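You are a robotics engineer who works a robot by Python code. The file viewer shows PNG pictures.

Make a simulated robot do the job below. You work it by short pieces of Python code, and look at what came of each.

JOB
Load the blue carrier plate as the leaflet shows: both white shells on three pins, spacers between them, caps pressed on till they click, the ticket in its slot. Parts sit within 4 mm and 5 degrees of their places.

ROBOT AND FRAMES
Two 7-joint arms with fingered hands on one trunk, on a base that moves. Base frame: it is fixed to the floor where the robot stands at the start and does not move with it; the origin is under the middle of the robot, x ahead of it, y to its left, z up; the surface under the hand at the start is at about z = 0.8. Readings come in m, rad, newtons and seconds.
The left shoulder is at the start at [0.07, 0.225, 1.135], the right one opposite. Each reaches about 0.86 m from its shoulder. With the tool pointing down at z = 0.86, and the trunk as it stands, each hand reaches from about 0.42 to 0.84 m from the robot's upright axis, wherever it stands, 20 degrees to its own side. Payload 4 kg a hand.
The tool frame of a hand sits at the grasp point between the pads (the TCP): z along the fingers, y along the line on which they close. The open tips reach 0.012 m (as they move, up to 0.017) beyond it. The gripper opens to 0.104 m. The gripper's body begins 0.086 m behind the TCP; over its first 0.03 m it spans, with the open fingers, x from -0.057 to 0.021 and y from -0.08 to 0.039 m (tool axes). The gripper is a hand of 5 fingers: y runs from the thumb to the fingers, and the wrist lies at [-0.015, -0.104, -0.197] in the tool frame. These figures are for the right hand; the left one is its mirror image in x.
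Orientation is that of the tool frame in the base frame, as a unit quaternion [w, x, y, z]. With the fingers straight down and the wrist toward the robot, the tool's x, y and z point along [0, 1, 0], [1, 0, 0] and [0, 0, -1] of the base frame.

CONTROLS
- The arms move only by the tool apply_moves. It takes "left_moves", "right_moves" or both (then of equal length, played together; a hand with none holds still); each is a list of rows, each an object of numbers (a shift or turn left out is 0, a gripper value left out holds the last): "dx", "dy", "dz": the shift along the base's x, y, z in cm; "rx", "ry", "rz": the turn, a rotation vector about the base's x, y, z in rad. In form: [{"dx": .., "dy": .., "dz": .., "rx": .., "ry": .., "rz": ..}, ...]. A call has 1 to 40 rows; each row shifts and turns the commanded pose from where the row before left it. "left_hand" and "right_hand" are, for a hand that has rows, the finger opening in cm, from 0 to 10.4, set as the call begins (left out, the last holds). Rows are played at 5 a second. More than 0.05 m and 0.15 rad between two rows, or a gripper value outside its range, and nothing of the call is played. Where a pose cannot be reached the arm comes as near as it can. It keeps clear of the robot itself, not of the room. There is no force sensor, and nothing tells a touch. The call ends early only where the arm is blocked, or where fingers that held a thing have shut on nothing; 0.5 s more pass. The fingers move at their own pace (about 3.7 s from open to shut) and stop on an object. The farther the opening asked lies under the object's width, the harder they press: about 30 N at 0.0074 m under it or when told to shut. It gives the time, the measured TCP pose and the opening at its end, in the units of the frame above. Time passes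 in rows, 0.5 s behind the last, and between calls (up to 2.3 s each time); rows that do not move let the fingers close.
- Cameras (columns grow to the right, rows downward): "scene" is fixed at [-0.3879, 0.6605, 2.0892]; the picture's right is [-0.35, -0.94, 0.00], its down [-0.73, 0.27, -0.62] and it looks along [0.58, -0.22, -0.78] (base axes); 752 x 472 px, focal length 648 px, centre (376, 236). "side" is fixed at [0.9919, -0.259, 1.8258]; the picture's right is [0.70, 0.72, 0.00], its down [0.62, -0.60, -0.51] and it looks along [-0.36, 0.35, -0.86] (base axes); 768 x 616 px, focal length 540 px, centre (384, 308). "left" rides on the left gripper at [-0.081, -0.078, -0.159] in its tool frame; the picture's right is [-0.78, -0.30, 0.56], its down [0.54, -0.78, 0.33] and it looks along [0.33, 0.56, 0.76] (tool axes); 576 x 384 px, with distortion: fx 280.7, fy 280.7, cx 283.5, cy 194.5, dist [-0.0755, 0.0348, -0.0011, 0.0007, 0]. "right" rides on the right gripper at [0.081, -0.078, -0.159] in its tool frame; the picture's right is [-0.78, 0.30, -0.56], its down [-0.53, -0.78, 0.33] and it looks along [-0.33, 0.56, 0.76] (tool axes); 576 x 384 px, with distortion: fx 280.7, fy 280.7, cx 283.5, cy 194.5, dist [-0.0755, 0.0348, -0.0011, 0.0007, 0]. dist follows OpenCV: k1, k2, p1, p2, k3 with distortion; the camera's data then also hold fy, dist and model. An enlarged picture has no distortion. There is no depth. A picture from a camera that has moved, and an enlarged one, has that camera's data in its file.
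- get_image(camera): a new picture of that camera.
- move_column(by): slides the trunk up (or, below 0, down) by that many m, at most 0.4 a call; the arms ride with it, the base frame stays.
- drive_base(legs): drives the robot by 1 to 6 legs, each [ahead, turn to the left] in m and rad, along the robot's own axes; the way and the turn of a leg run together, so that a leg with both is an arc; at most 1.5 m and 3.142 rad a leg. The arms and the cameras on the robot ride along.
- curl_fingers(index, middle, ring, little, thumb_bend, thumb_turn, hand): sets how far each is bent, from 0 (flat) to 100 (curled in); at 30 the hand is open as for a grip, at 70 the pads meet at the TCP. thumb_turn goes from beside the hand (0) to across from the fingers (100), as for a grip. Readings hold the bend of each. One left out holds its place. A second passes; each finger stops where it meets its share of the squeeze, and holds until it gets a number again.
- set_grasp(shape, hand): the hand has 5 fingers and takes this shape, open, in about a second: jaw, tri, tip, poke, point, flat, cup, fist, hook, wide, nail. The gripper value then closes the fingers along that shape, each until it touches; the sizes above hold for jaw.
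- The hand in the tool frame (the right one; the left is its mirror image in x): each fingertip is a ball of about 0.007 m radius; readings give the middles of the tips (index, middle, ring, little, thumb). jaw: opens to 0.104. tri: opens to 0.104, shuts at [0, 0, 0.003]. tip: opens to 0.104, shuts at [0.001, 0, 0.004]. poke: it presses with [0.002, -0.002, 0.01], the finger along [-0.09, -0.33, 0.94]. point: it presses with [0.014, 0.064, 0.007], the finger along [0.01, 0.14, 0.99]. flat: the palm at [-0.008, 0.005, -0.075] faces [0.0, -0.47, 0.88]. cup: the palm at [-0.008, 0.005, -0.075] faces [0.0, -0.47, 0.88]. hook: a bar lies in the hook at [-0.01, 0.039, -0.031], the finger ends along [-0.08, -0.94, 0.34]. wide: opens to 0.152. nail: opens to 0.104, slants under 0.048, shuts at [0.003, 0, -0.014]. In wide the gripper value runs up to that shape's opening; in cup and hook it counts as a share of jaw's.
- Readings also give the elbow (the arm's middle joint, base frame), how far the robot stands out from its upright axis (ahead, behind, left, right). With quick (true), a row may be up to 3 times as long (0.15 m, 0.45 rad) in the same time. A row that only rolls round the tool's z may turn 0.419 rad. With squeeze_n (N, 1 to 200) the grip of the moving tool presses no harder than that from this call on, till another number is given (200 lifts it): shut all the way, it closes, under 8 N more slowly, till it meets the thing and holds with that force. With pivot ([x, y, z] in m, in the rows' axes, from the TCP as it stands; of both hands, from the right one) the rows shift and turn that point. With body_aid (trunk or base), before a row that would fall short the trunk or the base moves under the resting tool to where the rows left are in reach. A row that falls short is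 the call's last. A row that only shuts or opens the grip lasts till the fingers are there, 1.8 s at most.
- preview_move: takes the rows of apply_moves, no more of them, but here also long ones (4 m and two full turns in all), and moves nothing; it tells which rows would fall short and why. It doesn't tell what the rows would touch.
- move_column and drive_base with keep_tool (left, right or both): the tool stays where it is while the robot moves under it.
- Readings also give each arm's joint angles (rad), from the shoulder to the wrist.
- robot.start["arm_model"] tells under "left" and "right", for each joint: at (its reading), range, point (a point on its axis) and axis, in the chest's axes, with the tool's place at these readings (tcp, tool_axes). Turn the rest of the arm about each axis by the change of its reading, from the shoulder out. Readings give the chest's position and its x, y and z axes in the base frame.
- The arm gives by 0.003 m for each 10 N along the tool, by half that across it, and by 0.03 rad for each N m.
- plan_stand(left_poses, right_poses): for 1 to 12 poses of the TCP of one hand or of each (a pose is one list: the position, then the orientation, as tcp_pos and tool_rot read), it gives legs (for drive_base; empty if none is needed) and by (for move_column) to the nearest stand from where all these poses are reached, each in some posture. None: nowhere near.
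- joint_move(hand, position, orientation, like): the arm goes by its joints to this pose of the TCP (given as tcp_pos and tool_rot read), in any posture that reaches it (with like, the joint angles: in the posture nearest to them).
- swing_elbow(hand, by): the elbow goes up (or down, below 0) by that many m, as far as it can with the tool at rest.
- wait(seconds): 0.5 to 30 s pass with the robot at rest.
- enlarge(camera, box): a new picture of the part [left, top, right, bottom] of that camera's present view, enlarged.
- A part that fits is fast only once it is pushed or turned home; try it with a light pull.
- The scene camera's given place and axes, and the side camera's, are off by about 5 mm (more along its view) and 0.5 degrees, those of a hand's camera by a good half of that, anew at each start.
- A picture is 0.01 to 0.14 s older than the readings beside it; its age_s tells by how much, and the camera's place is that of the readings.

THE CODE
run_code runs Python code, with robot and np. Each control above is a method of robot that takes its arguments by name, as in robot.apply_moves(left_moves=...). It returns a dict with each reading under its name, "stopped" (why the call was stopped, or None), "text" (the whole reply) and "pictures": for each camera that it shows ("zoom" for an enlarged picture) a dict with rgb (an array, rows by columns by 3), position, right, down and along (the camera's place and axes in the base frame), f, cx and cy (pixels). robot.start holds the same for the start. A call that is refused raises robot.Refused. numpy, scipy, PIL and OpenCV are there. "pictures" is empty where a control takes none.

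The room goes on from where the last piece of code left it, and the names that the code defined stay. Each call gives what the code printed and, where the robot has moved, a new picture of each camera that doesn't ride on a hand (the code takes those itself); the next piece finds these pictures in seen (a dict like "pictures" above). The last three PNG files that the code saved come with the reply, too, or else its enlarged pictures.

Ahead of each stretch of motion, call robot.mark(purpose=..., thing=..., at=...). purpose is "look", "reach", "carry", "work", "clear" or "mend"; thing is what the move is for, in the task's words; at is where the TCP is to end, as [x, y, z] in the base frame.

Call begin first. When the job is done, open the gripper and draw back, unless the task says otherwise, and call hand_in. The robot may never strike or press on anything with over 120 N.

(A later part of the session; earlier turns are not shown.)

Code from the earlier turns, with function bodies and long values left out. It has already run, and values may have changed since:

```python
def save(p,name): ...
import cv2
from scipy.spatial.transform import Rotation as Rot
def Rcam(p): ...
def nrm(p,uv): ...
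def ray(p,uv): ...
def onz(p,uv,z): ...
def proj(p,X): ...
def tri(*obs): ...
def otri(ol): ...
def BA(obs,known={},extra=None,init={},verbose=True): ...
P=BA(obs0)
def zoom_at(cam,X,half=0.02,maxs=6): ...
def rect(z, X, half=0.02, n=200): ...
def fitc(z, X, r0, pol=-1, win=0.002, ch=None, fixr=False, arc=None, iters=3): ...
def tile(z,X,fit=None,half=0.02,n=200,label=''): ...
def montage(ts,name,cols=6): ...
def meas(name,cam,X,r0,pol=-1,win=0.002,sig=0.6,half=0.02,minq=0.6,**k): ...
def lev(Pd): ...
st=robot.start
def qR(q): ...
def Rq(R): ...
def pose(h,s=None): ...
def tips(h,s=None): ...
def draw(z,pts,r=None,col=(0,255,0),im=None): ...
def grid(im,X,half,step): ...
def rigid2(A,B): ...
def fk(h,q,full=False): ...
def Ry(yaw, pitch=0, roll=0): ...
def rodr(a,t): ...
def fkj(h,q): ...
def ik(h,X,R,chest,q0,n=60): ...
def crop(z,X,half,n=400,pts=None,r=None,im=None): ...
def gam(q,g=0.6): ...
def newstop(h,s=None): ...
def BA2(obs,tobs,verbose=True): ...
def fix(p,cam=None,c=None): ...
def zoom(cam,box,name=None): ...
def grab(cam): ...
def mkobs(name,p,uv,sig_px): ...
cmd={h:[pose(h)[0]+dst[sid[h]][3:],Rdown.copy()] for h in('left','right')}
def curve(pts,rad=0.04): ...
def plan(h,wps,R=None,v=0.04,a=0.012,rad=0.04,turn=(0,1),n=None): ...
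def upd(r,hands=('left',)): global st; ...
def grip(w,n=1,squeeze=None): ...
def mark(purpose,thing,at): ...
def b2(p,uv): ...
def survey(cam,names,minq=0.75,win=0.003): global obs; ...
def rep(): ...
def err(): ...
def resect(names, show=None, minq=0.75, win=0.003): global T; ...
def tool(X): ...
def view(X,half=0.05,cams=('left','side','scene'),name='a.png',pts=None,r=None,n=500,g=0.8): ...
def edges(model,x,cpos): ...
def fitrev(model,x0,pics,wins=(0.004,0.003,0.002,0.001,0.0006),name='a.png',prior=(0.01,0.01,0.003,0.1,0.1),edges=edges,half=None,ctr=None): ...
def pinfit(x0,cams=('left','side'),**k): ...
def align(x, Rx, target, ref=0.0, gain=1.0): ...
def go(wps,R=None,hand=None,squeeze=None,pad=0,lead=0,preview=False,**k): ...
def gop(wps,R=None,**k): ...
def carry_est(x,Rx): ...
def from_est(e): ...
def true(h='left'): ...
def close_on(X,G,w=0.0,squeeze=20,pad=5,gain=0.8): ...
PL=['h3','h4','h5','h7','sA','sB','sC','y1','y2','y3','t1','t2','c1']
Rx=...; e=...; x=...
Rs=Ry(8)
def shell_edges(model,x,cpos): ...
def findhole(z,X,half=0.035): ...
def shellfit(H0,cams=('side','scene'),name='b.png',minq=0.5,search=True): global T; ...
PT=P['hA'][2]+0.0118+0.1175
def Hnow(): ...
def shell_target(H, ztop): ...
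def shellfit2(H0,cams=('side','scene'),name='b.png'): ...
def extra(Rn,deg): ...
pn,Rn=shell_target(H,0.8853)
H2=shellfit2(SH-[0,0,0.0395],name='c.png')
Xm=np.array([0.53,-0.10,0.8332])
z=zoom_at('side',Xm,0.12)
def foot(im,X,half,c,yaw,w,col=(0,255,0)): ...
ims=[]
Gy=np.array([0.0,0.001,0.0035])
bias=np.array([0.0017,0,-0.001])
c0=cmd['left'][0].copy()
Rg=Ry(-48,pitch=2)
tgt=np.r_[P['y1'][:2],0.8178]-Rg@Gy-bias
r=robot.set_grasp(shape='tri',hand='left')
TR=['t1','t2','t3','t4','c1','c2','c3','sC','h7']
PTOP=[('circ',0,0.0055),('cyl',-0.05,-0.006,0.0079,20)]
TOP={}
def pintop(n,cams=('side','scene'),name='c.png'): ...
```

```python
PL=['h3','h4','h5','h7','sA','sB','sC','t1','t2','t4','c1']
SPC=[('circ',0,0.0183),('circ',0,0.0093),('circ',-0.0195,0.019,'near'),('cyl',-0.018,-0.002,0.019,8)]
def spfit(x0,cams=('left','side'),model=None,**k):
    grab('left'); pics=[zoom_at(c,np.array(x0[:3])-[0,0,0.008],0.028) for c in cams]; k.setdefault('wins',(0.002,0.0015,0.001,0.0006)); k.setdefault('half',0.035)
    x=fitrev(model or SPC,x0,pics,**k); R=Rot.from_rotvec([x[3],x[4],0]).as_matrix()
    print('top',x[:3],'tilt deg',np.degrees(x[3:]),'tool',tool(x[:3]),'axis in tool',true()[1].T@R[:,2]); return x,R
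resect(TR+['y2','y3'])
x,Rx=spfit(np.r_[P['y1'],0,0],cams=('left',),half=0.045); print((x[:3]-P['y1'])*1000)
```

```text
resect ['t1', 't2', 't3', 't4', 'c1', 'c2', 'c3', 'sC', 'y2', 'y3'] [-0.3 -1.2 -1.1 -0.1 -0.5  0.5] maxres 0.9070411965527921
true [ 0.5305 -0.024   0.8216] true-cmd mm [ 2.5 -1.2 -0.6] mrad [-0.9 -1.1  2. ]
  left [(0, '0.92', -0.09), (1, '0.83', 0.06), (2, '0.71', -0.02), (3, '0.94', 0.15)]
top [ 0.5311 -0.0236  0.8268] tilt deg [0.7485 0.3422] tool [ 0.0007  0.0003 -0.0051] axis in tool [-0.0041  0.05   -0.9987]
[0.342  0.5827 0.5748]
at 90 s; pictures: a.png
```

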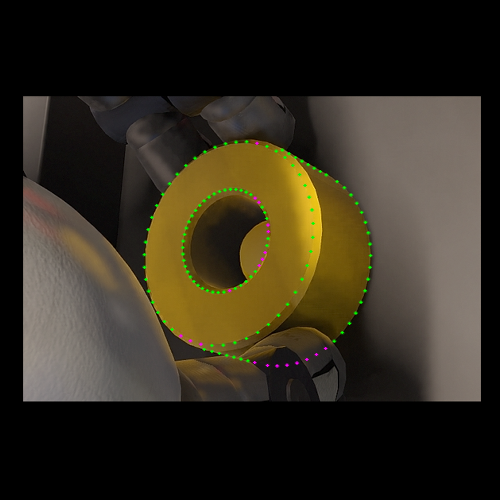

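```python
e=carry_est(x,Rx)
Rn=Ry(-10,pitch=2.5); tgt=TOP['A']+[0,0,0.027]-Rn@e[0]-bias; c0=cmd['left'][0].copy()
mark('carry','first spacer',tgt-[0,0,0.084])
gop([np.r_[c0[:2],1.02],np.r_[tgt[:2],1.02],tgt],Rn,a=0.007,rad=[0.09,0.03],turn=(0.1,0.85),hand=2.6)
resect(PL)
x,Rx=spfit(from_est(e)); print('bottom-pin',(x[:3]-Rx[:,2]*0.02-TOP['A'])*1000,st['left_fingertips'])
```

```text
25 in reach
t 95.7 stopped None pos [0.3974 0.5459 0.9849] read-cmd mm [ 1.7 -0.8 -2. ] mrad [-0.5 -0.3  3.2] w 0.0276 chest [0.0009, 0.0008, 1.306]
resect ['h3', 'h4', 'h5', 'sA'] [-0.6 -0.3 -0.7  0.7 -0.4  0.8] maxres 0.498060428091307
true [0.3988 0.5452 0.9852] true-cmd mm [ 3.1 -1.5 -1.7] mrad [-2.6 -1.1  2. ]
  left [(0, '0.67', -0.1), (1, '0.92', -0.04), (2, '0.88', -0.05), (3, '0.75', -0.06)]
  side [(0, '0.62', -0.02), (1, '0.81', 0.1), (2, '0.88', -0.15), (3, '0.62', 0.02)]
top [0.3979 0.5455 0.9909] tilt deg [-1.0763 -1.3572] tool [ 0.0002 -0.0007 -0.0058] axis in tool [ 0.0121  0.0186 -0.9998]
bottom-pin [ 0.7837 -2.2146  6.9079] [[-0.0083, 0.0201, 0.0044], [0.0084, 0.0219, 0.0044], [0.0253, -0.0038, -0.0643], [0.0369, -0.0058, -0.0696], [-0.0013, -0.0236, 0.0038]]
at 96 s; pictures: scene, side, a.png
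```

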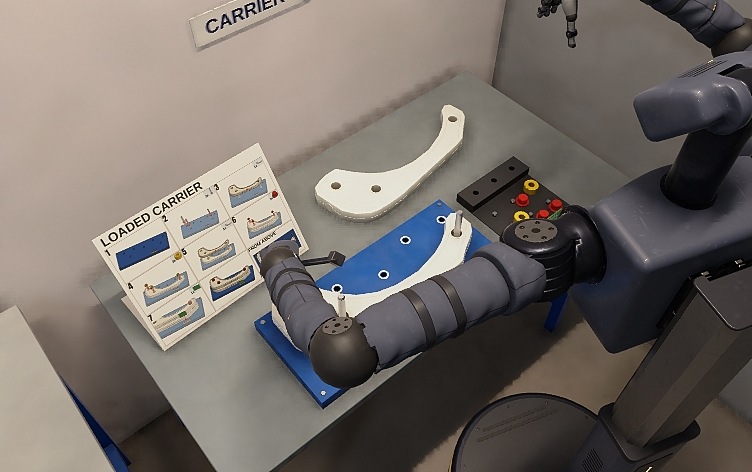

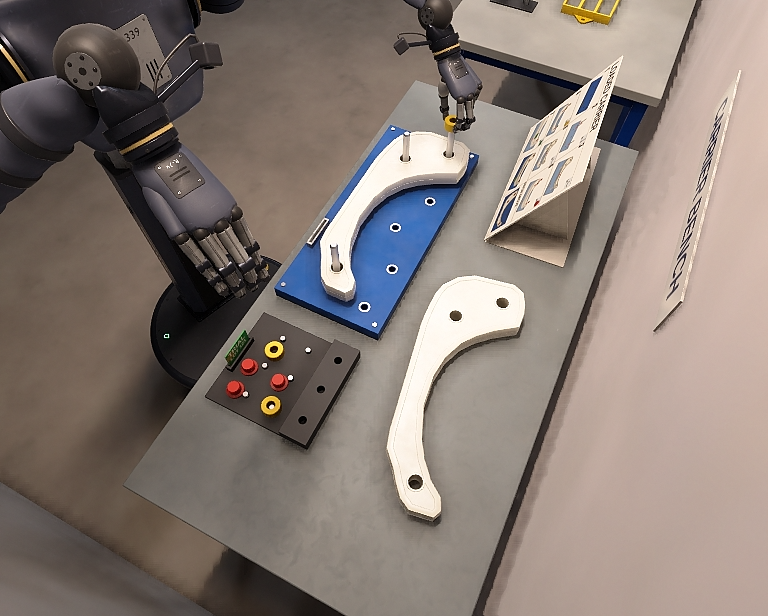

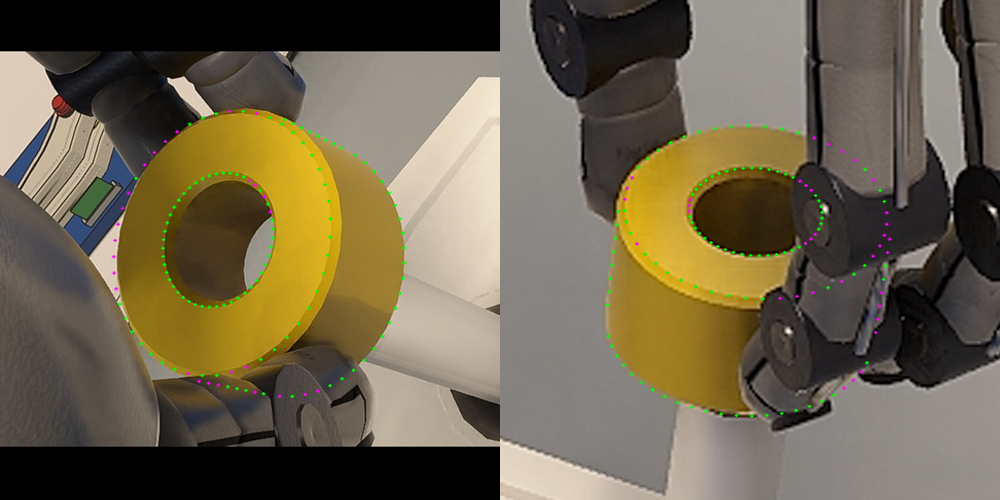

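```python
SPC=[('circ',0,0.0180),('circ',0,0.0094),('circ',-0.019,0.0189,'near'),('cyl',-0.018,-0.002,0.0189,8)]
x,Rx=spfit(x); print('bottom-pin',(x[:3]-Rx[:,2]*0.02-TOP['A'])*1000)
def thread(n):
    global x,Rx,e
    e=carry_est(x,Rx); h=(x[2]-0.02-PT)
    pn,Rn=align(x,Rx,TOP[n]+[0,0,min(h,0.003)],-0.02)
    gop([pn,pn-[0,0,0.015]],Rn,v=0.005,a=0.003,rad=0.001,turn=(0,0.4))
    resect(PL); x,Rx=spfit(from_est(e)); b=x[:3]-Rx[:,2]*0.02-TOP[n]; print('bottom-pin',b*1000)
    if b[2]>-0.008: return False
    e=carry_est(x,Rx); pn,Rn=align(x,Rx,np.r_[TOP[n][:2],0.8864-0.0005],-0.02,gain=0.7)
    gop([pn],Rn,v=0.014,a=0.005,turn=(0,0.5))
    resect(PL); x,Rx=spfit(from_est(e),half=0.05); print('top z',x[2],'off',(x[:2]-TOP[n][:2])*1000); return x[2]<0.9085
print(thread('A'))
view(true()[0]+[0,0,0.03],0.06,cams=('left','side'),name='b.png');
```

```text
left [(0, '0.96', -0.01), (1, '0.98', -0.03), (2, '0.83', -0.0), (3, '0.69', -0.04)]
  side [(0, '0.69', -0.01), (1, '0.79', -0.01), (2, '0.67', -0.03), (3, '0.69', 0.01)]
top [0.3978 0.5452 0.991 ] tilt deg [-0.9163 -1.0299] tool [-0.0001 -0.0008 -0.0059] axis in tool [ 0.0103  0.0247 -0.9996]
bottom-pin [ 0.5045 -2.4646  7.0048]
6 in reach
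t 97.2 stopped None pos [0.3969 0.5493 0.9662] read-cmd mm [ 1.5  0.3 -1.7] mrad [-2.   1.7  3.5] w 0.0288 chest [0.0011, 0.0007, 1.306]
resect ['h3', 'h4', 'sA'] [ 0.2 -0.1 -0.3 -0.4  0.3 -0.1] maxres 0.17462176424152404
true [0.3975 0.5479 0.9668] true-cmd mm [ 2.1 -1.1 -1. ] mrad [-1.3  0.   1.9]
  left [(0, '0.96', -0.04), (1, '0.94', 0.01), (2, '0.79', -0.03), (3, '0.69', -0.03)]
  side [(0, '0.65', 0.01), (1, '0.81', -0.01), (2, '0.71', 0.01), (3, '0.69', 0.04)]
top [0.3968 0.5478 0.9729] tilt deg [-0.3293  0.8453] tool [-0.0002 -0.0006 -0.0061] axis in tool [ 0.0196  0.0369 -0.9991]
bottom-pin [ -1.1389   0.2862 -11.1488]
8 in reach
t 99.1 stopped None pos [0.3978 0.5479 0.8987] read-cmd mm [ 1.4 -0.7 -2.2] mrad [ 2.8 -1.5  2. ] w 0.0288 chest [0.001, 0.0008, 1.306]
resect ['h3', 'h4'] [ 0.1 -0.6  0.8  1.1  1.1  0.5] maxres 0.2699255321189642
true [0.3985 0.5482 0.9002] true-cmd mm [ 2.1 -0.5 -0.7] mrad [ 1.7 -1.2  2.2]
  left [(0, '0.75', -0.06), (1, '0.67', 0.04), (2, '0.75', -0.02), (3, '0.69', 0.03)]
  side [(0, '0.48', 0.05), (1, '0.77', 0.03), (2, '0.92', 0.07), (3, '0.62', 0.05)]
top [0.3977 0.548  0.9062] tilt deg [-0.2299  0.3263] tool [-0.0002 -0.0006 -0.006 ] axis in tool [ 0.0252  0.0385 -0.9989]
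top z 0.9061643985969089 off [0.1174 0.619 ]
True
at 99 s; pictures: scene, side, a.png, b.png
```

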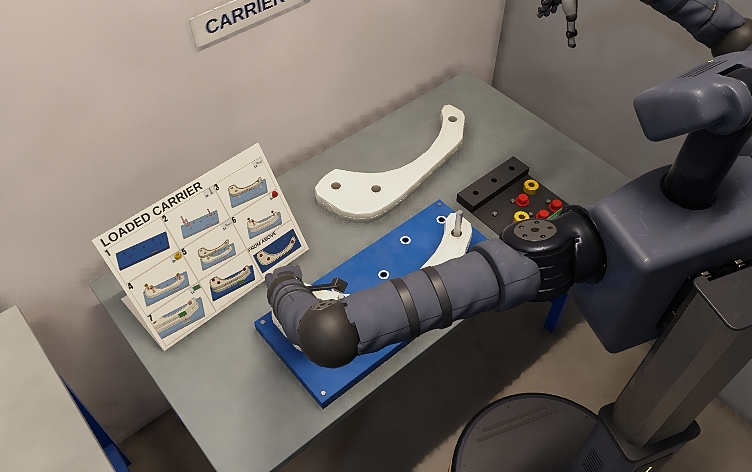

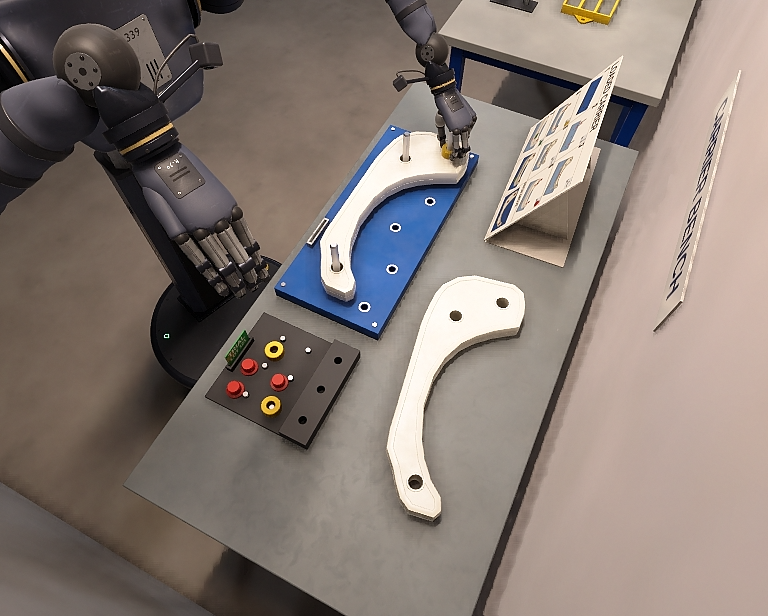

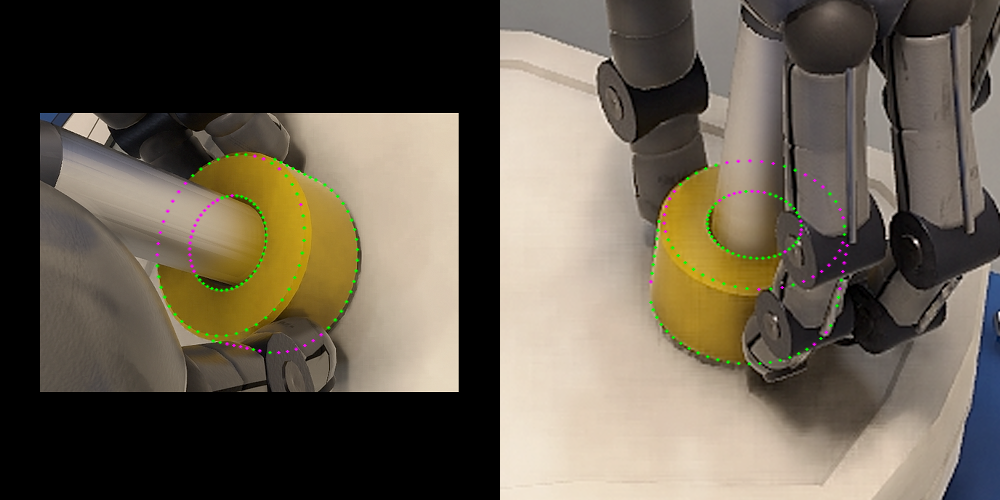

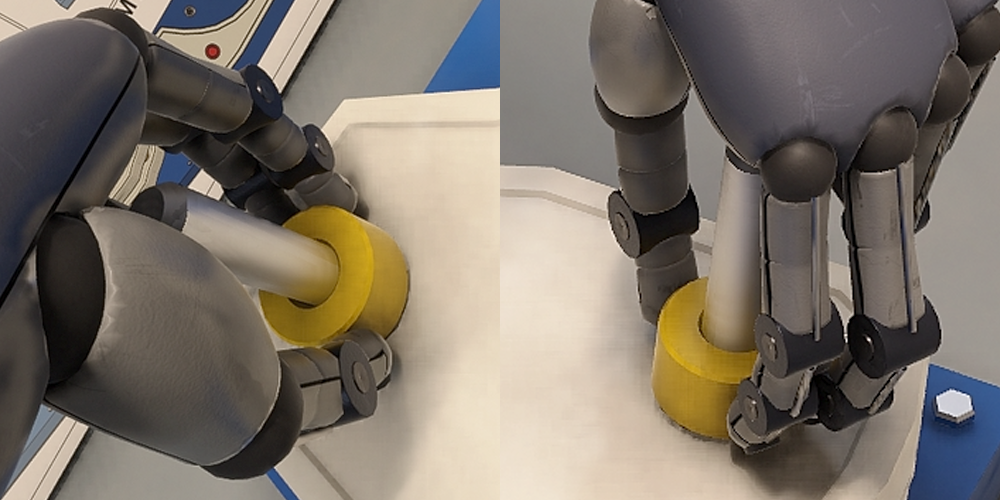

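```python
def leave_and_reach(thing0,thing,X,G,Rg,w,ztr=1.03,rad=(0.045,0.09),w0=None,turn=(0.12,0.8),via=None):
    c0=cmd['left'][0].copy(); mark('clear',thing0,np.r_[c0[:2],0.99])
    grip(w0 or w)
    tgt=X-Rg@G-bias; mark('reach',thing,tgt)
    gop([np.r_[c0[:2],ztr]]+(via or [])+[np.r_[tgt[:2],1.0 if not via else 0.93],tgt],Rg,a=0.007,rad=rad,turn=turn,hand=w)
Gy=np.array([0.0,0.0,0.0035]); bias=np.array([0.002,-0.0007,-0.0007])
leave_and_reach('first spacer','second spacer',np.r_[P['y2'][:2],0.8178],Gy,Ry(-15,pitch=2),4.8)
resect(TR+['y2','y3'],minq=0.6)
print('spacer in tool',tool(np.r_[P['y2'][:2],0.8178]),st['left_fingertips'])
view(true()[0],0.06,cams=('left','side'),pts=tips('left'),r=0.007);
```

```text
t 100.6 stopped None pos [0.398  0.5481 0.8986] read-cmd mm [ 1.6 -0.5 -2.3] mrad [ 2.7 -1.5  3.5] w 0.0473 chest [0.001, 0.0008, 1.306]
[51.0, 51.0, 96.0, 96.0, 51.0, 100.0] [[-0.0081, 0.0311, 0.0041], [0.0076, 0.0305, 0.0044], [0.0255, -0.0077, -0.057], [0.0354, -0.0077, -0.0625], [0.0007, -0.0326, 0.0023]]
28 in reach
t 106.6 stopped None pos [ 0.4855 -0.0776  0.8196] read-cmd mm [ 1.4 -1.8 -2.4] mrad [ 3.1 -1.2 -1.9] w 0.0473 chest [0.0011, 0.0004, 1.3055]
resect ['t2', 't3', 'c1', 'c2', 'c3', 'y2', 'y3'] [ 0.7 -0.5 -0.   1.5  0.8  1.1] maxres 0.6645091062236486
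true [ 0.4871 -0.0762  0.8204] true-cmd mm [ 3.  -0.4 -1.6] mrad [ 4.1 -0.2 -2. ]
spacer in tool [-0.0006 -0.0008  0.0026] [[-0.0081, 0.0311, 0.0041], [0.0076, 0.0305, 0.0044], [0.0253, -0.0077, -0.0564], [0.0354, -0.0077, -0.0625], [0.0007, -0.0326, 0.0023]]
at 107 s; pictures: scene, side, a.png
```

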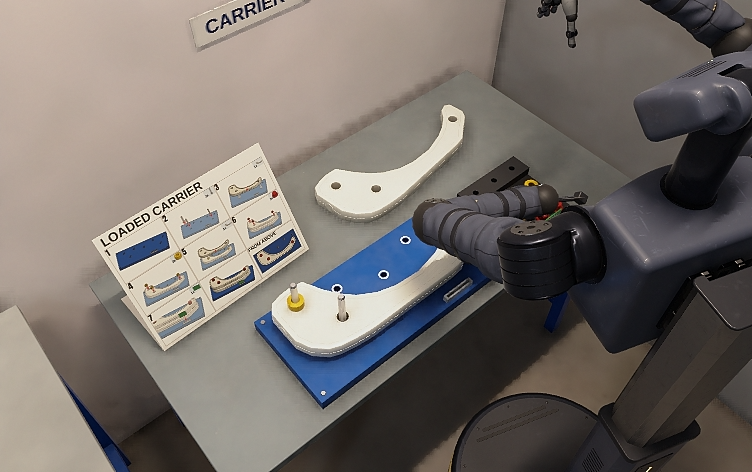

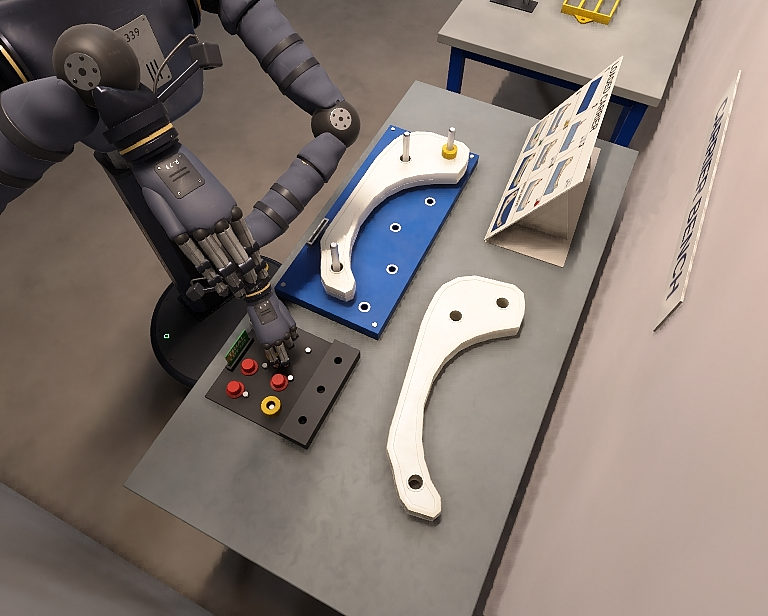

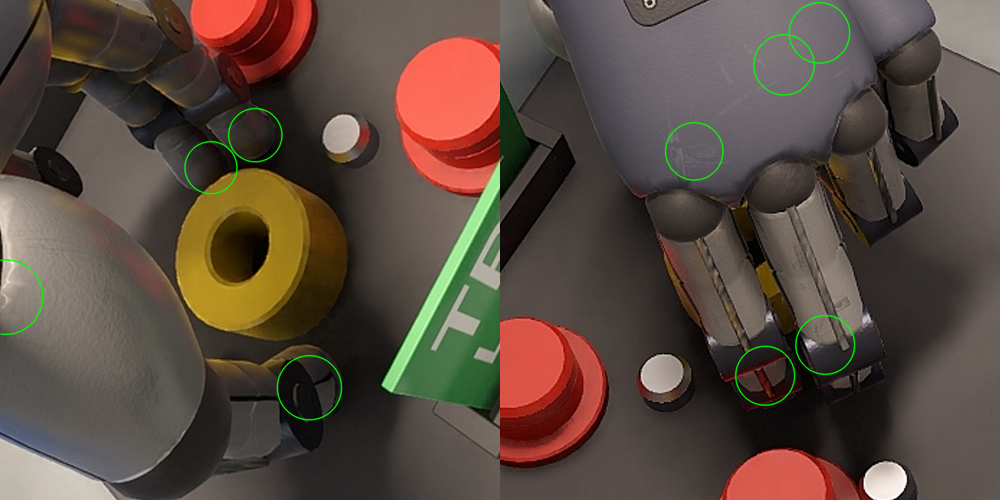

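```python
def carry_spacer(yn,n,thing,yaw):
    global x,Rx,e
    close_on(np.r_[P[yn][:2],0.8178],Gy,w=2.6,squeeze=15,pad=3,gain=0.5)
    assert 0.0265<st['left_gripper_width']<0.036
    e=(np.r_[0,-0.0007,tool(P[yn])[2]-0.001],np.array([0.012,0.03,-0.9995]))
    Rn=Ry(yaw,pitch=1.8,roll=0.7); tgt=TOP[n]+[0,0,0.026]-Rn@e[0]-np.array([0.0026,-0.0012,-0.001]); c0=cmd['left'][0].copy()
    mark('carry',thing,tgt-[0,0,0.084])
    gop([np.r_[c0[:2],1.02],np.r_[tgt[:2],1.02],tgt],Rn,a=0.007,rad=[0.09,0.03],turn=(0.1,0.85))
    resect(PL)
    x,Rx=spfit(from_est(e)); print('bottom-pin',(x[:3]-Rx[:,2]*0.02-TOP[n])*1000,st['left_fingertips'])
carry_spacer('y2','B','second spacer',-15)
```

```text
t 108.4 stopped None pos [ 0.4848 -0.0776  0.8191] read-cmd mm [ 1.2 -1.6 -2.9] mrad [ 3.1 -1.2 -1.9] w 0.0314 chest [0.0011, 0.0005, 1.3055]
[59.0, 59.0, 100.0, 100.0, 57.0, 100.0] [[-0.0091, 0.0209, 0.0039], [0.0087, 0.0227, 0.0029], [0.0244, -0.0068, -0.063], [0.0358, -0.007, -0.0683], [-0.0001, -0.0244, 0.0025]]
25 in reach
t 113.7 stopped None pos [0.3333 0.462  0.9802] read-cmd mm [ 1.1 -0.8 -2.2] mrad [ 0.7  1.6 -2.2] w 0.0307 chest [0.0011, 0.0007, 1.306]
resect ['h3', 'h4', 'h5', 'sA', 'sB'] [0.6 0.  1.1 0.8 0.9 0.8] maxres 0.5198850738125788
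true [0.3342 0.4611 0.9813] true-cmd mm [ 1.9 -1.7 -1.1] mrad [ 1.   0.9 -2.7]
  left [(0, '0.94', -0.04), (1, '0.98', -0.03), (2, '0.75', 0.02), (3, '0.75', -0.03)]
  side [(0, '0.73', -0.0), (1, '0.58', 0.0), (2, '0.71', -0.04), (3, '0.94', -0.03)]
top [0.3339 0.4623 0.9887] tilt deg [-0.3058  0.1743] tool [ 0.0012 -0.0003 -0.0074] axis in tool [ 0.0189  0.0318 -0.9993]
bottom-pin [-0.0072  0.4672  4.7023] [[-0.0083, 0.0215, 0.004], [0.0086, 0.0227, 0.0038], [0.0254, -0.0045, -0.0659], [0.0372, -0.0057, -0.0697], [-0.0001, -0.0244, 0.0025]]
at 114 s; pictures: scene, side, a.png
```

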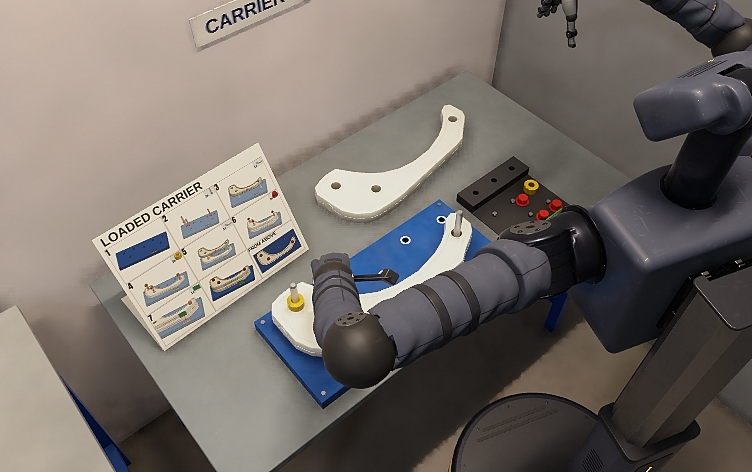

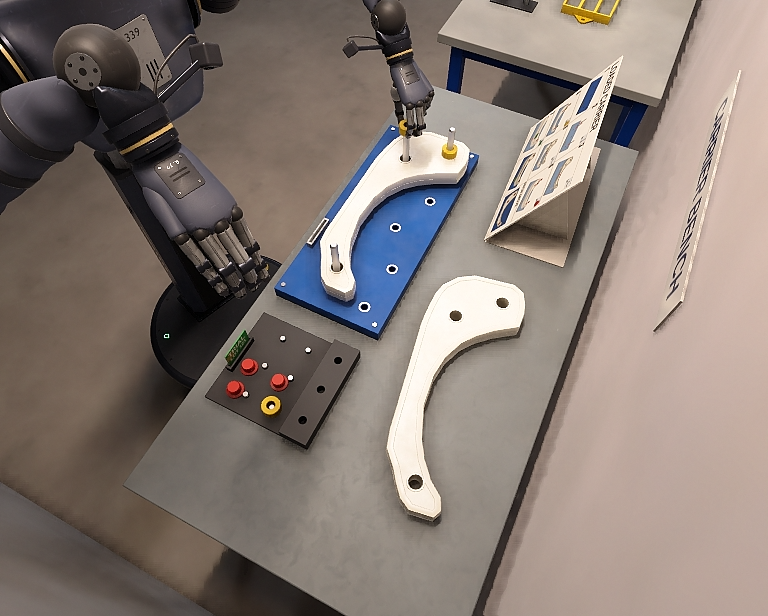

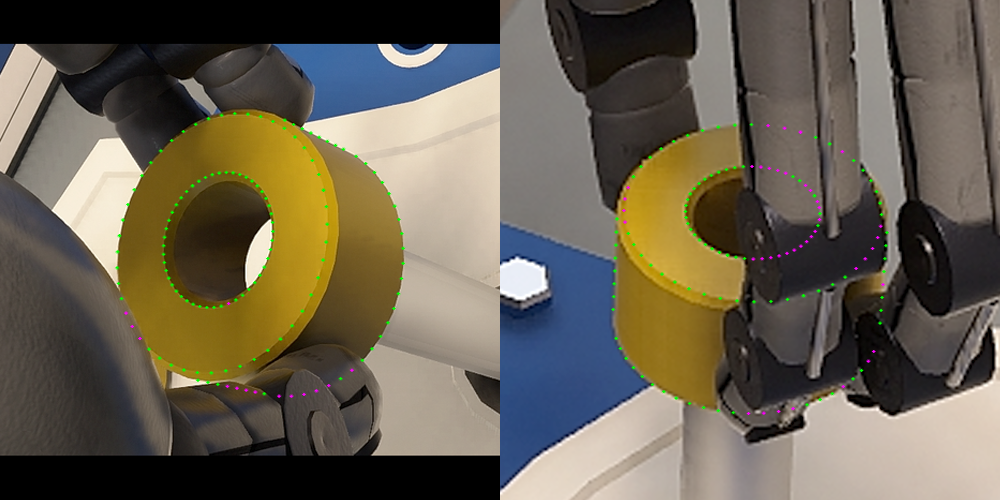

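```python
pintop('C')
def thread1(n):
    global x,Rx,e
    e=carry_est(x,Rx); h=(x[2]-0.02-PT)
    p1_,Rn=align(x,Rx,TOP[n]+[0,0,min(h-0.001,0.002)],-0.02); pn=p1_.copy(); pn[2]=cmd['left'][0][2]-(x[2]-0.906)
    gop([p1_,pn],Rn,v=0.014,a=0.0025,rad=0.001,turn=(0,0.08))
    resect(PL); x,Rx=spfit(from_est(e),half=0.05); print('top z',x[2],'off',(x[:2]-TOP[n][:2])*1000); return x[2]<0.9085
assert thread1('B')
leave_and_reach('second spacer','third spacer',np.r_[P['y3'][:2],0.8185],Gy,Ry(-38,pitch=2),4.7)
resect(TR+['y3'],minq=0.6)
print('spacer in tool',tool(np.r_[P['y3'][:2],0.8178]),st['left_fingertips'])
view(true()[0],0.06,cams=('left','side'),pts=tips('left'),r=0.007,name='b.png');
```

```text
side [(0, '1.00', -0.0), (1, '1.00', 0.02)]
  scene [(0, '1.00', -0.0), (1, '1.00', 0.06)]
pin C top-hole mm [-0.1685 -0.3087  0.0364]
12 in reach
t 116.6 stopped None pos [0.3328 0.461  0.8984] read-cmd mm [ 0.6 -1.3 -1.3] mrad [ 3.8  3.5 -2. ] w 0.0306 chest [0.0009, 0.0007, 1.3059]
resect ['h3', 'h4', 'sA'] [ 0.5  0.4 -1.5  0.8  0.2  0.9] maxres 0.5511403274931691
true [0.334  0.4603 0.8987] true-cmd mm [ 1.9 -2.  -1. ] mrad [ 2.1  2.1 -1.6]
  left [(0, '0.75', -0.04), (1, '0.71', 0.04), (2, '0.71', -0.0), (3, '0.69', 0.01)]
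  side [(0, '0.48', 0.11), (1, '0.65', -0.0), (2, '0.54', 0.14), (3, '0.75', -0.09)]
top [0.3338 0.4616 0.906 ] tilt deg [-0.292   0.1335] tool [ 0.0014 -0.0004 -0.0073] axis in tool [ 0.0252  0.0313 -0.9992]
top z 0.9060002763646378 off [-0.0806 -0.1481]
t 118.1 stopped None pos [0.333  0.461  0.8982] read-cmd mm [ 0.8 -1.3 -1.5] mrad [ 3.8  3.5 -2. ] w 0.0464 chest [0.001, 0.0008, 1.306]
[52.0, 52.0, 96.0, 98.0, 52.0, 100.0] [[-0.0096, 0.0301, 0.0034], [0.0092, 0.0311, 0.0039], [0.0251, -0.006, -0.0572], [0.036, -0.0077, -0.0637], [-0.0005, -0.0324, 0.0027]]
29 in reach
t 124.3 stopped None pos [ 0.5769 -0.1572  0.8202] read-cmd mm [ 2.2 -1.9 -2.5] mrad [1.4 0.  6.3] w 0.0465 chest [0.0011, 0.0003, 1.3058]
resect ['t3', 't4', 'c1', 'c3', 'y3'] [-0.8 -0.4  0.5  1.5  0.3  1.8] maxres 0.492767590584281
true [ 0.5777 -0.1569  0.8212] true-cmd mm [ 3.  -1.6 -1.5] mrad [2.7 1.6 4.9]
spacer in tool [ 0.0001 -0.0013  0.0034] [[-0.0096, 0.0301, 0.0034], [0.0092, 0.0311, 0.0039], [0.0247, -0.0068, -0.0552], [0.0358, -0.0074, -0.0624], [-0.0005, -0.0324, 0.0027]]
at 124 s; pictures: scene, side, c.png, a.png, b.png
```

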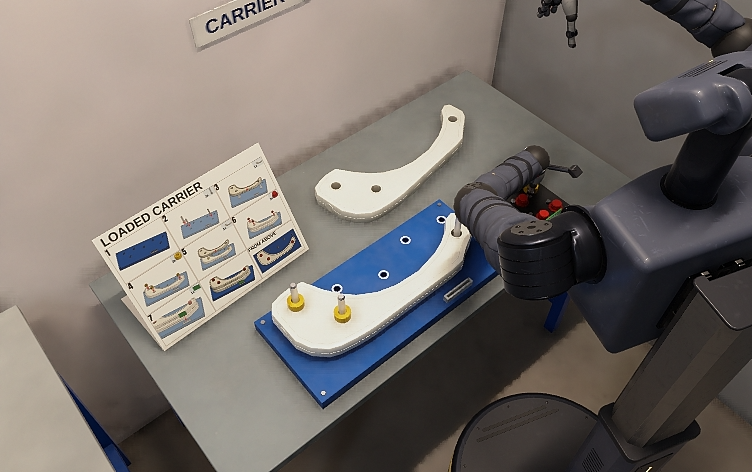

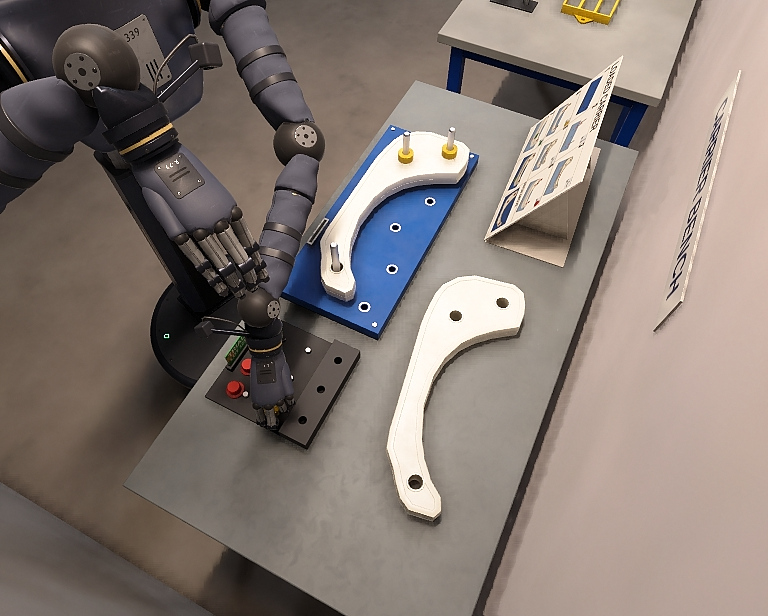

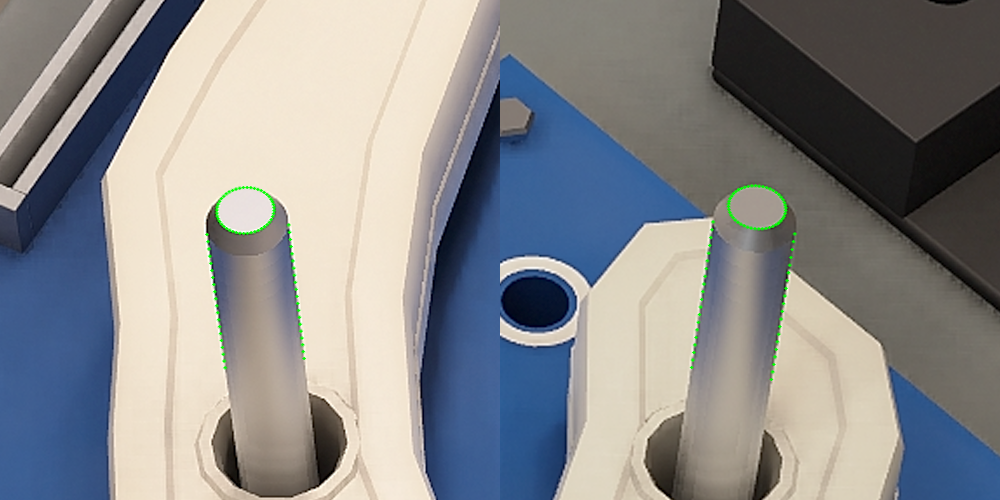

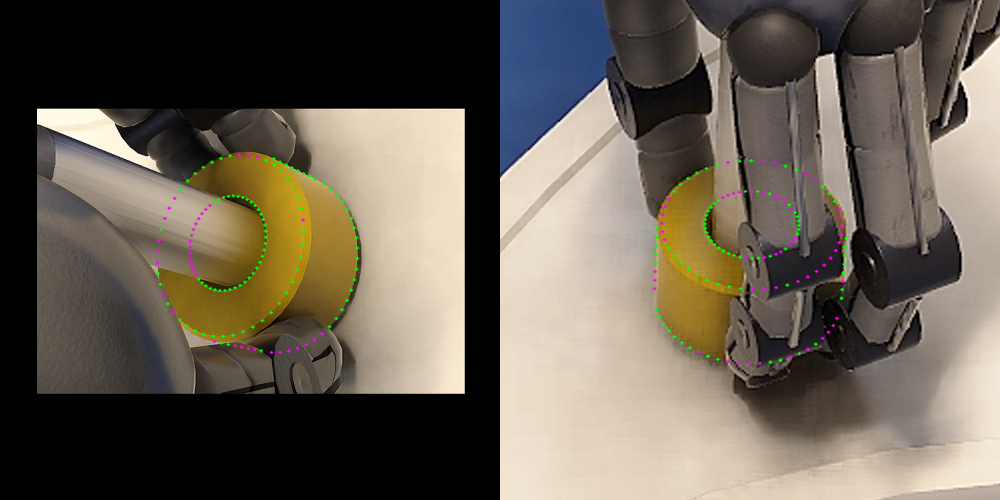

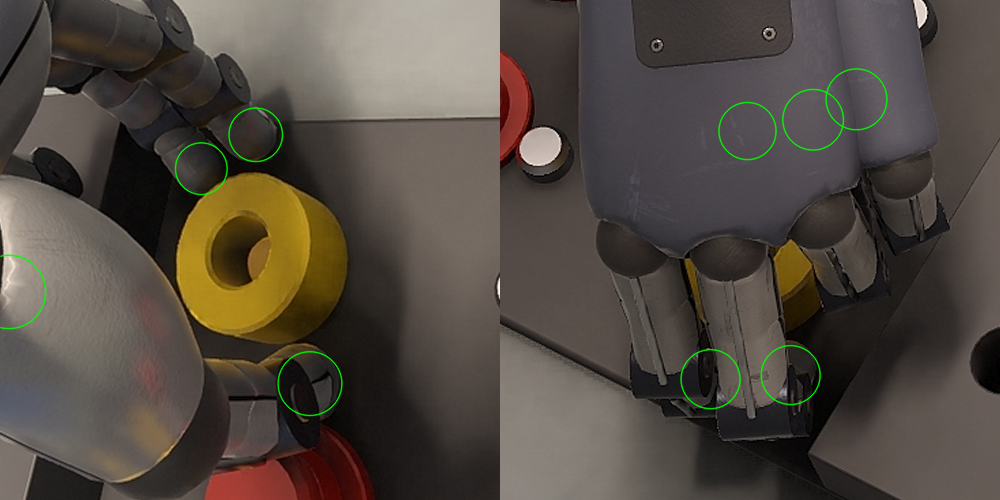

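```python
close_on(np.r_[P['y3'][:2],0.8178],Gy,w=2.6,squeeze=15,pad=3,gain=0.5)
assert 0.0265<st['left_gripper_width']<0.036
e=(np.r_[0.0005,-0.0006,tool(P['y3'])[2]-0.001],np.array([0.015,0.03,-0.9995]))
Rn=Ry(-5,pitch=1.8,roll=0.8); tgt=TOP['C']+[0,0,0.026]-Rn@e[0]-np.array([0.0026,-0.0008,-0.001]); c0=cmd['left'][0].copy()
mark('carry','third spacer',tgt-[0,0,0.084])
gop([np.r_[c0[:2],0.94],np.r_[tgt[:2],1.025],tgt],Rn,a=0.007,rad=[0.07,0.03],turn=(0.15,0.85))
PL=['h3','h4','h5','h7','sA','sB','sC','t1','t2','t3','t4','c1']
resect(PL)
x,Rx=spfit(from_est(e)); print('bottom-pin',(x[:3]-Rx[:,2]*0.02-TOP['C'])*1000,st['left_fingertips'])
```

```text
t 126.1 stopped None pos [ 0.5759 -0.1569  0.8204] read-cmd mm [ 1.7 -2.1 -2.3] mrad [1.4 0.  6.3] w 0.031 chest [0.001, 0.0004, 1.3058]
[59.0, 58.0, 100.0, 100.0, 58.0, 100.0] [[-0.0096, 0.0218, 0.0038], [0.0091, 0.0222, 0.0036], [0.025, -0.0061, -0.0643], [0.0374, -0.0062, -0.0685], [-0.0004, -0.0239, 0.0035]]
17 in reach
t 129.8 stopped None pos [0.4561 0.1274 0.9828] read-cmd mm [ 2.1 -2.  -1.5] mrad [ 2.9 -0.7  0.8] w 0.0303 chest [0.0009, 0.0006, 1.3062]
resect ['h4', 'sC', 't1', 't2', 't4'] [ 1.2  2.2  0.2 -0.1  0.7 -0.1] maxres 0.4297181196252775
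true [0.4569 0.1278 0.9828] true-cmd mm [ 3.  -1.6 -1.5] mrad [ 4.4 -0.5  0.4]
  left [(0, '0.88', 0.0), (1, '0.96', -0.02), (2, '0.67', 0.05), (3, '0.94', 0.06)]
  side [(0, '0.50', -0.01), (1, '0.65', -0.01), (2, '0.62', -0.07), (3, '1.00', 0.0)]
top [0.4573 0.1281 0.9894] tilt deg [ 1.9221 -0.3105] tool [ 0.0005  0.0005 -0.0066] axis in tool [-0.0155  0.029  -0.9995]
bottom-pin [ 1.625  -0.3189  5.4791] [[-0.0091, 0.0216, 0.0031], [0.0091, 0.0222, 0.0036], [0.0249, -0.004, -0.0656], [0.037, -0.006, -0.0706], [0.001, -0.0233, 0.0027]]
at 130 s; pictures: scene, side, a.png
```

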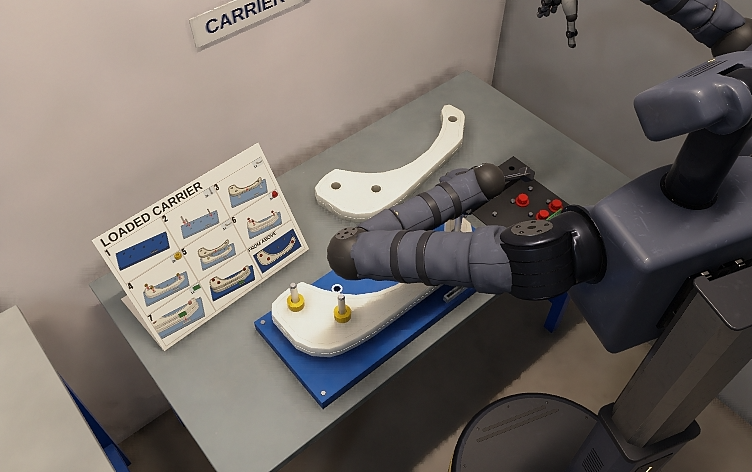

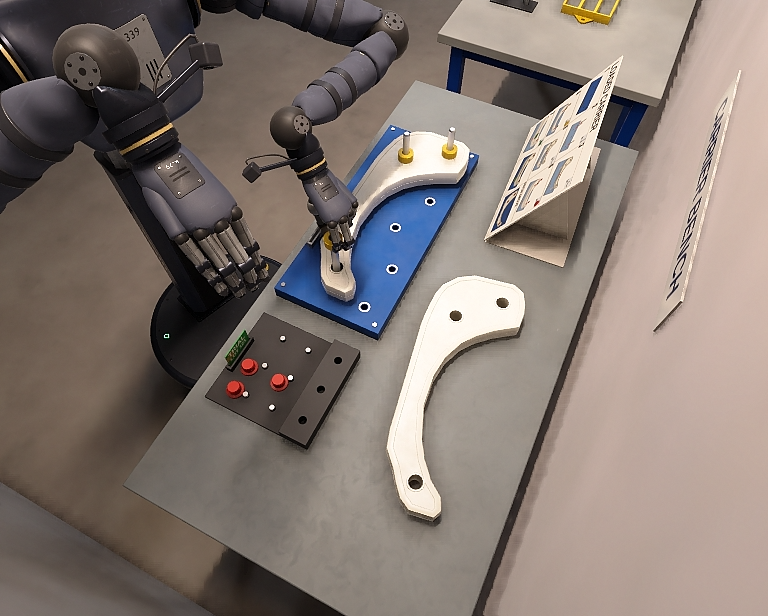

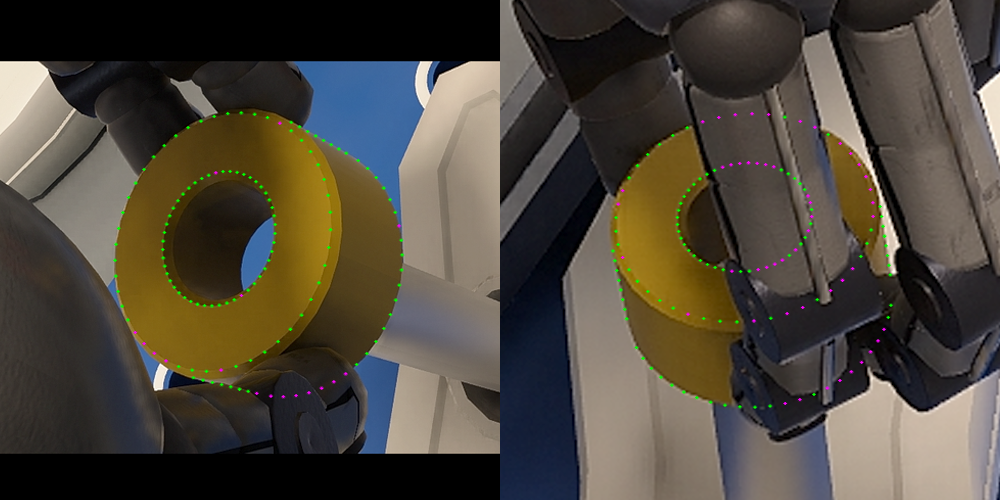

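```python
assert thread1('C')
c0=cmd['left'][0].copy()
mark('clear','third spacer',np.r_[c0[:2],0.99])
r=robot.set_grasp(shape='jaw',hand='left'); upd(r)
gs=np.array([0.7135,0.1595,0.8185]); tgt=gs-np.array([0.0019,-0.0008,-0.0014])
mark('reach','second white shell',tgt)
gop([np.r_[c0[:2],1.02],np.r_[tgt[:2],0.95],tgt],Rs,a=0.007,rad=[0.04,0.06],turn=(0.15,0.8),hand=10.4,squeeze=40)
view(true()[0],0.08,cams=('left','side','scene'),pts=tips('left'),r=0.007,name='b.png');
print(true()[0],tips('left'))
```

```text
12 in reach
t 132.7 stopped None pos [0.4539 0.1297 0.8979] read-cmd mm [ 1.5 -0.5 -3. ] mrad [-1.5 -0.2  0.2] w 0.0296 chest [0.0011, 0.0004, 1.3061]
resect ['t1', 't2', 't4', 'c1'] [ 0.5 -0.6 -1.2  0.8  0.5  0. ] maxres 0.4899345919329168
true [0.4549 0.1297 0.8995] true-cmd mm [ 2.5 -0.5 -1.4] mrad [ 0.5 -1.9  0.4]
  left [(0, '0.69', -0.02), (1, '0.65', 0.02), (2, '0.75', 0.03), (3, '0.75', 0.03)]
  side [(0, '0.62', -0.01), (1, '0.44', -0.0), (2, '0.54', -0.1), (3, '0.81', -0.05)]
top [0.4552 0.13   0.9059] tilt deg [-0.2679  0.0702] tool [ 0.0002  0.0005 -0.0065] axis in tool [-0.0145  0.0315 -0.9994]
top z 0.905938402644045 off [-0.5748  0.9336]
t 133.6 stopped None pos [0.4555 0.1293 0.8984] read-cmd mm [ 3.1 -0.9 -2.5] mrad [-1.5 -0.2  0.2] w 0.1013 chest [0.0012, 0.0006, 1.3061]
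18 in reach
t 137.7 stopped None pos [0.7156 0.1586 0.8186] read-cmd mm [ 4.  -1.7 -1.3] mrad [-3.   2.6  0.5] w 0.1032 chest [0.0005, 0.0, 1.3063]
[0.7139 0.1597 0.8185] [[0.7732 0.1605 0.8161]
 [0.7722 0.1783 0.8154]
 [0.7701 0.1947 0.8186]
 [0.7657 0.209  0.8372]
 [0.6574 0.1503 0.8166]]
at 138 s; pictures: scene, side, a.png, b.png
```

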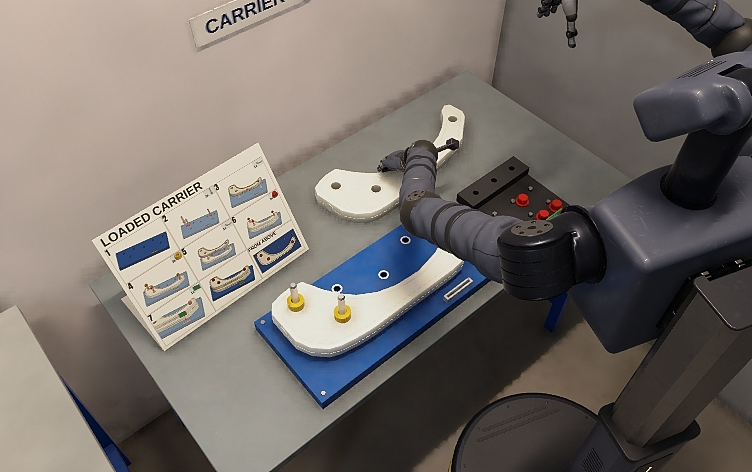

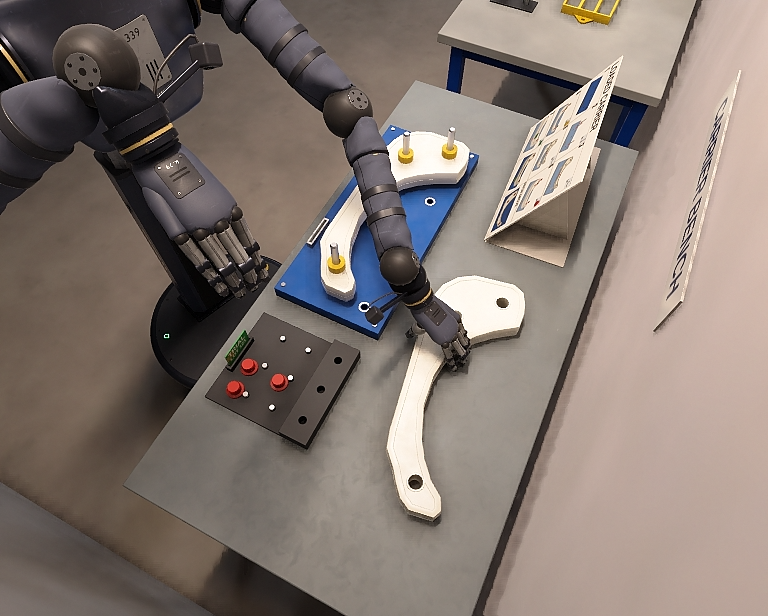

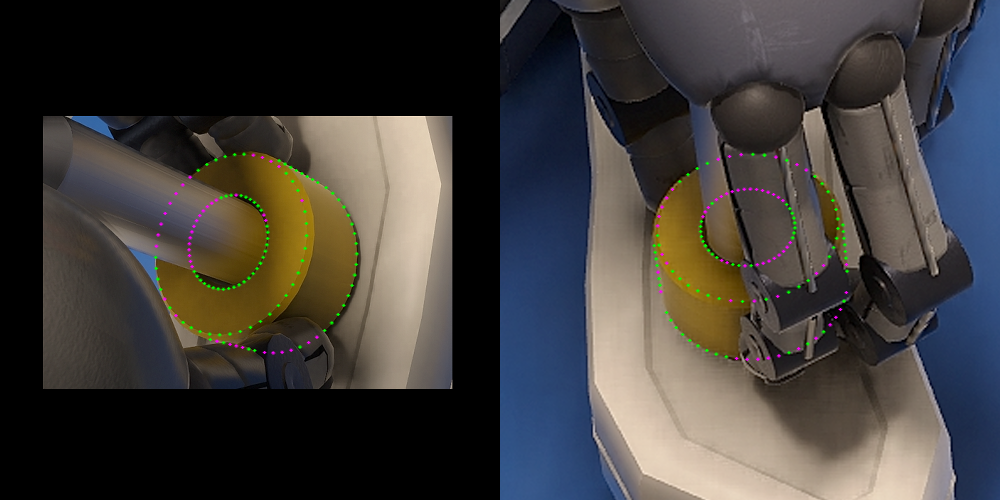

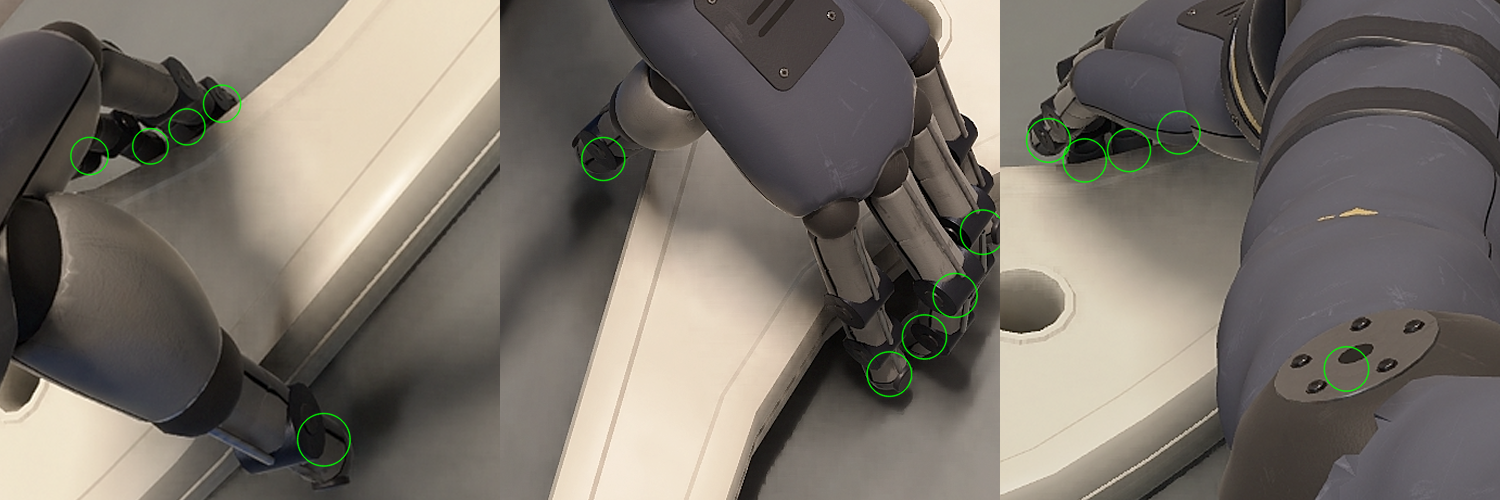

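```python
grip(6.4,n=7,squeeze=40)
H=shellfit2(H2); Ht=tool(H)
mark('carry','second white shell',[0.335,0.374,0.922])
go([cmd['left'][0]+[0,0,0.045]],v=0.014,a=0.004)
H=shellfit2(Hnow()); print('slip mm',(tool(H)-Ht)*1000, st['left_fingertips'])
```

```text
t 139.8 stopped None pos [0.7159 0.1583 0.8186] read-cmd mm [ 4.3 -2.  -1.3] mrad [ 0.   0.  -2.4] w 0.0751 chest [0.0003, -0.0002, 1.3063]
[44.0, 42.0, 40.0, 36.0, 43.0, 98.0] [[-0.0057, 0.0406, 0.005], [0.011, 0.0437, 0.0035], [0.0282, 0.0462, 0.0004], [0.0423, 0.0529, -0.0163], [-0.0013, -0.0433, 0.0043]]
inl [('Asi', 38), ('Asc', 40), ('Bsi', 16), ('Bsc', 40), ('Csi', 26), ('Csc', 40)] rot [ 0.0127 -0.0669  0.9879]
top off mm [[348.0, -207.1], [365.5, -217.8], [426.4, -188.1]] bottom off [[348.1, -207.1], [365.5, -217.7], [426.4, -188.1]] top z [0.8424 0.8423 0.8424] bottom over pin top [-161.6 -161.6 -161.5]
t 141.8 stopped None pos [0.7145 0.1585 0.8613] read-cmd mm [ 2.9 -1.8 -3.6] mrad [-4.5  3.9  3.3] w 0.0741 chest [0.0008, 0.0011, 1.3058]
inl [('Asi', 37), ('Asc', 40), ('Bsi', 14), ('Bsc', 40), ('Csi', 21), ('Csc', 40)] rot [-1.5986  0.582   0.2984]
top off mm [[349.0, -206.7], [365.3, -216.7], [422.6, -189.2]] bottom off [[348.6, -207.8], [364.9, -217.8], [422.2, -190.3]] top z [0.8806 0.8837 0.8905] bottom over pin top [-123.3 -120.2 -113.4]
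slip mm [[-1.8716  2.8306  5.451 ]
 [-0.9114  1.471   3.022 ]
 [-2.9571 -3.5454 -3.4635]] [[-0.0058, 0.0401, 0.0048], [0.0102, 0.0425, 0.0034], [0.0268, 0.046, 0.0003], [0.0417, 0.0507, -0.0155], [0.0009, -0.0438, 0.0046]]
at 142 s; pictures: scene, side, t.png, b.png
```

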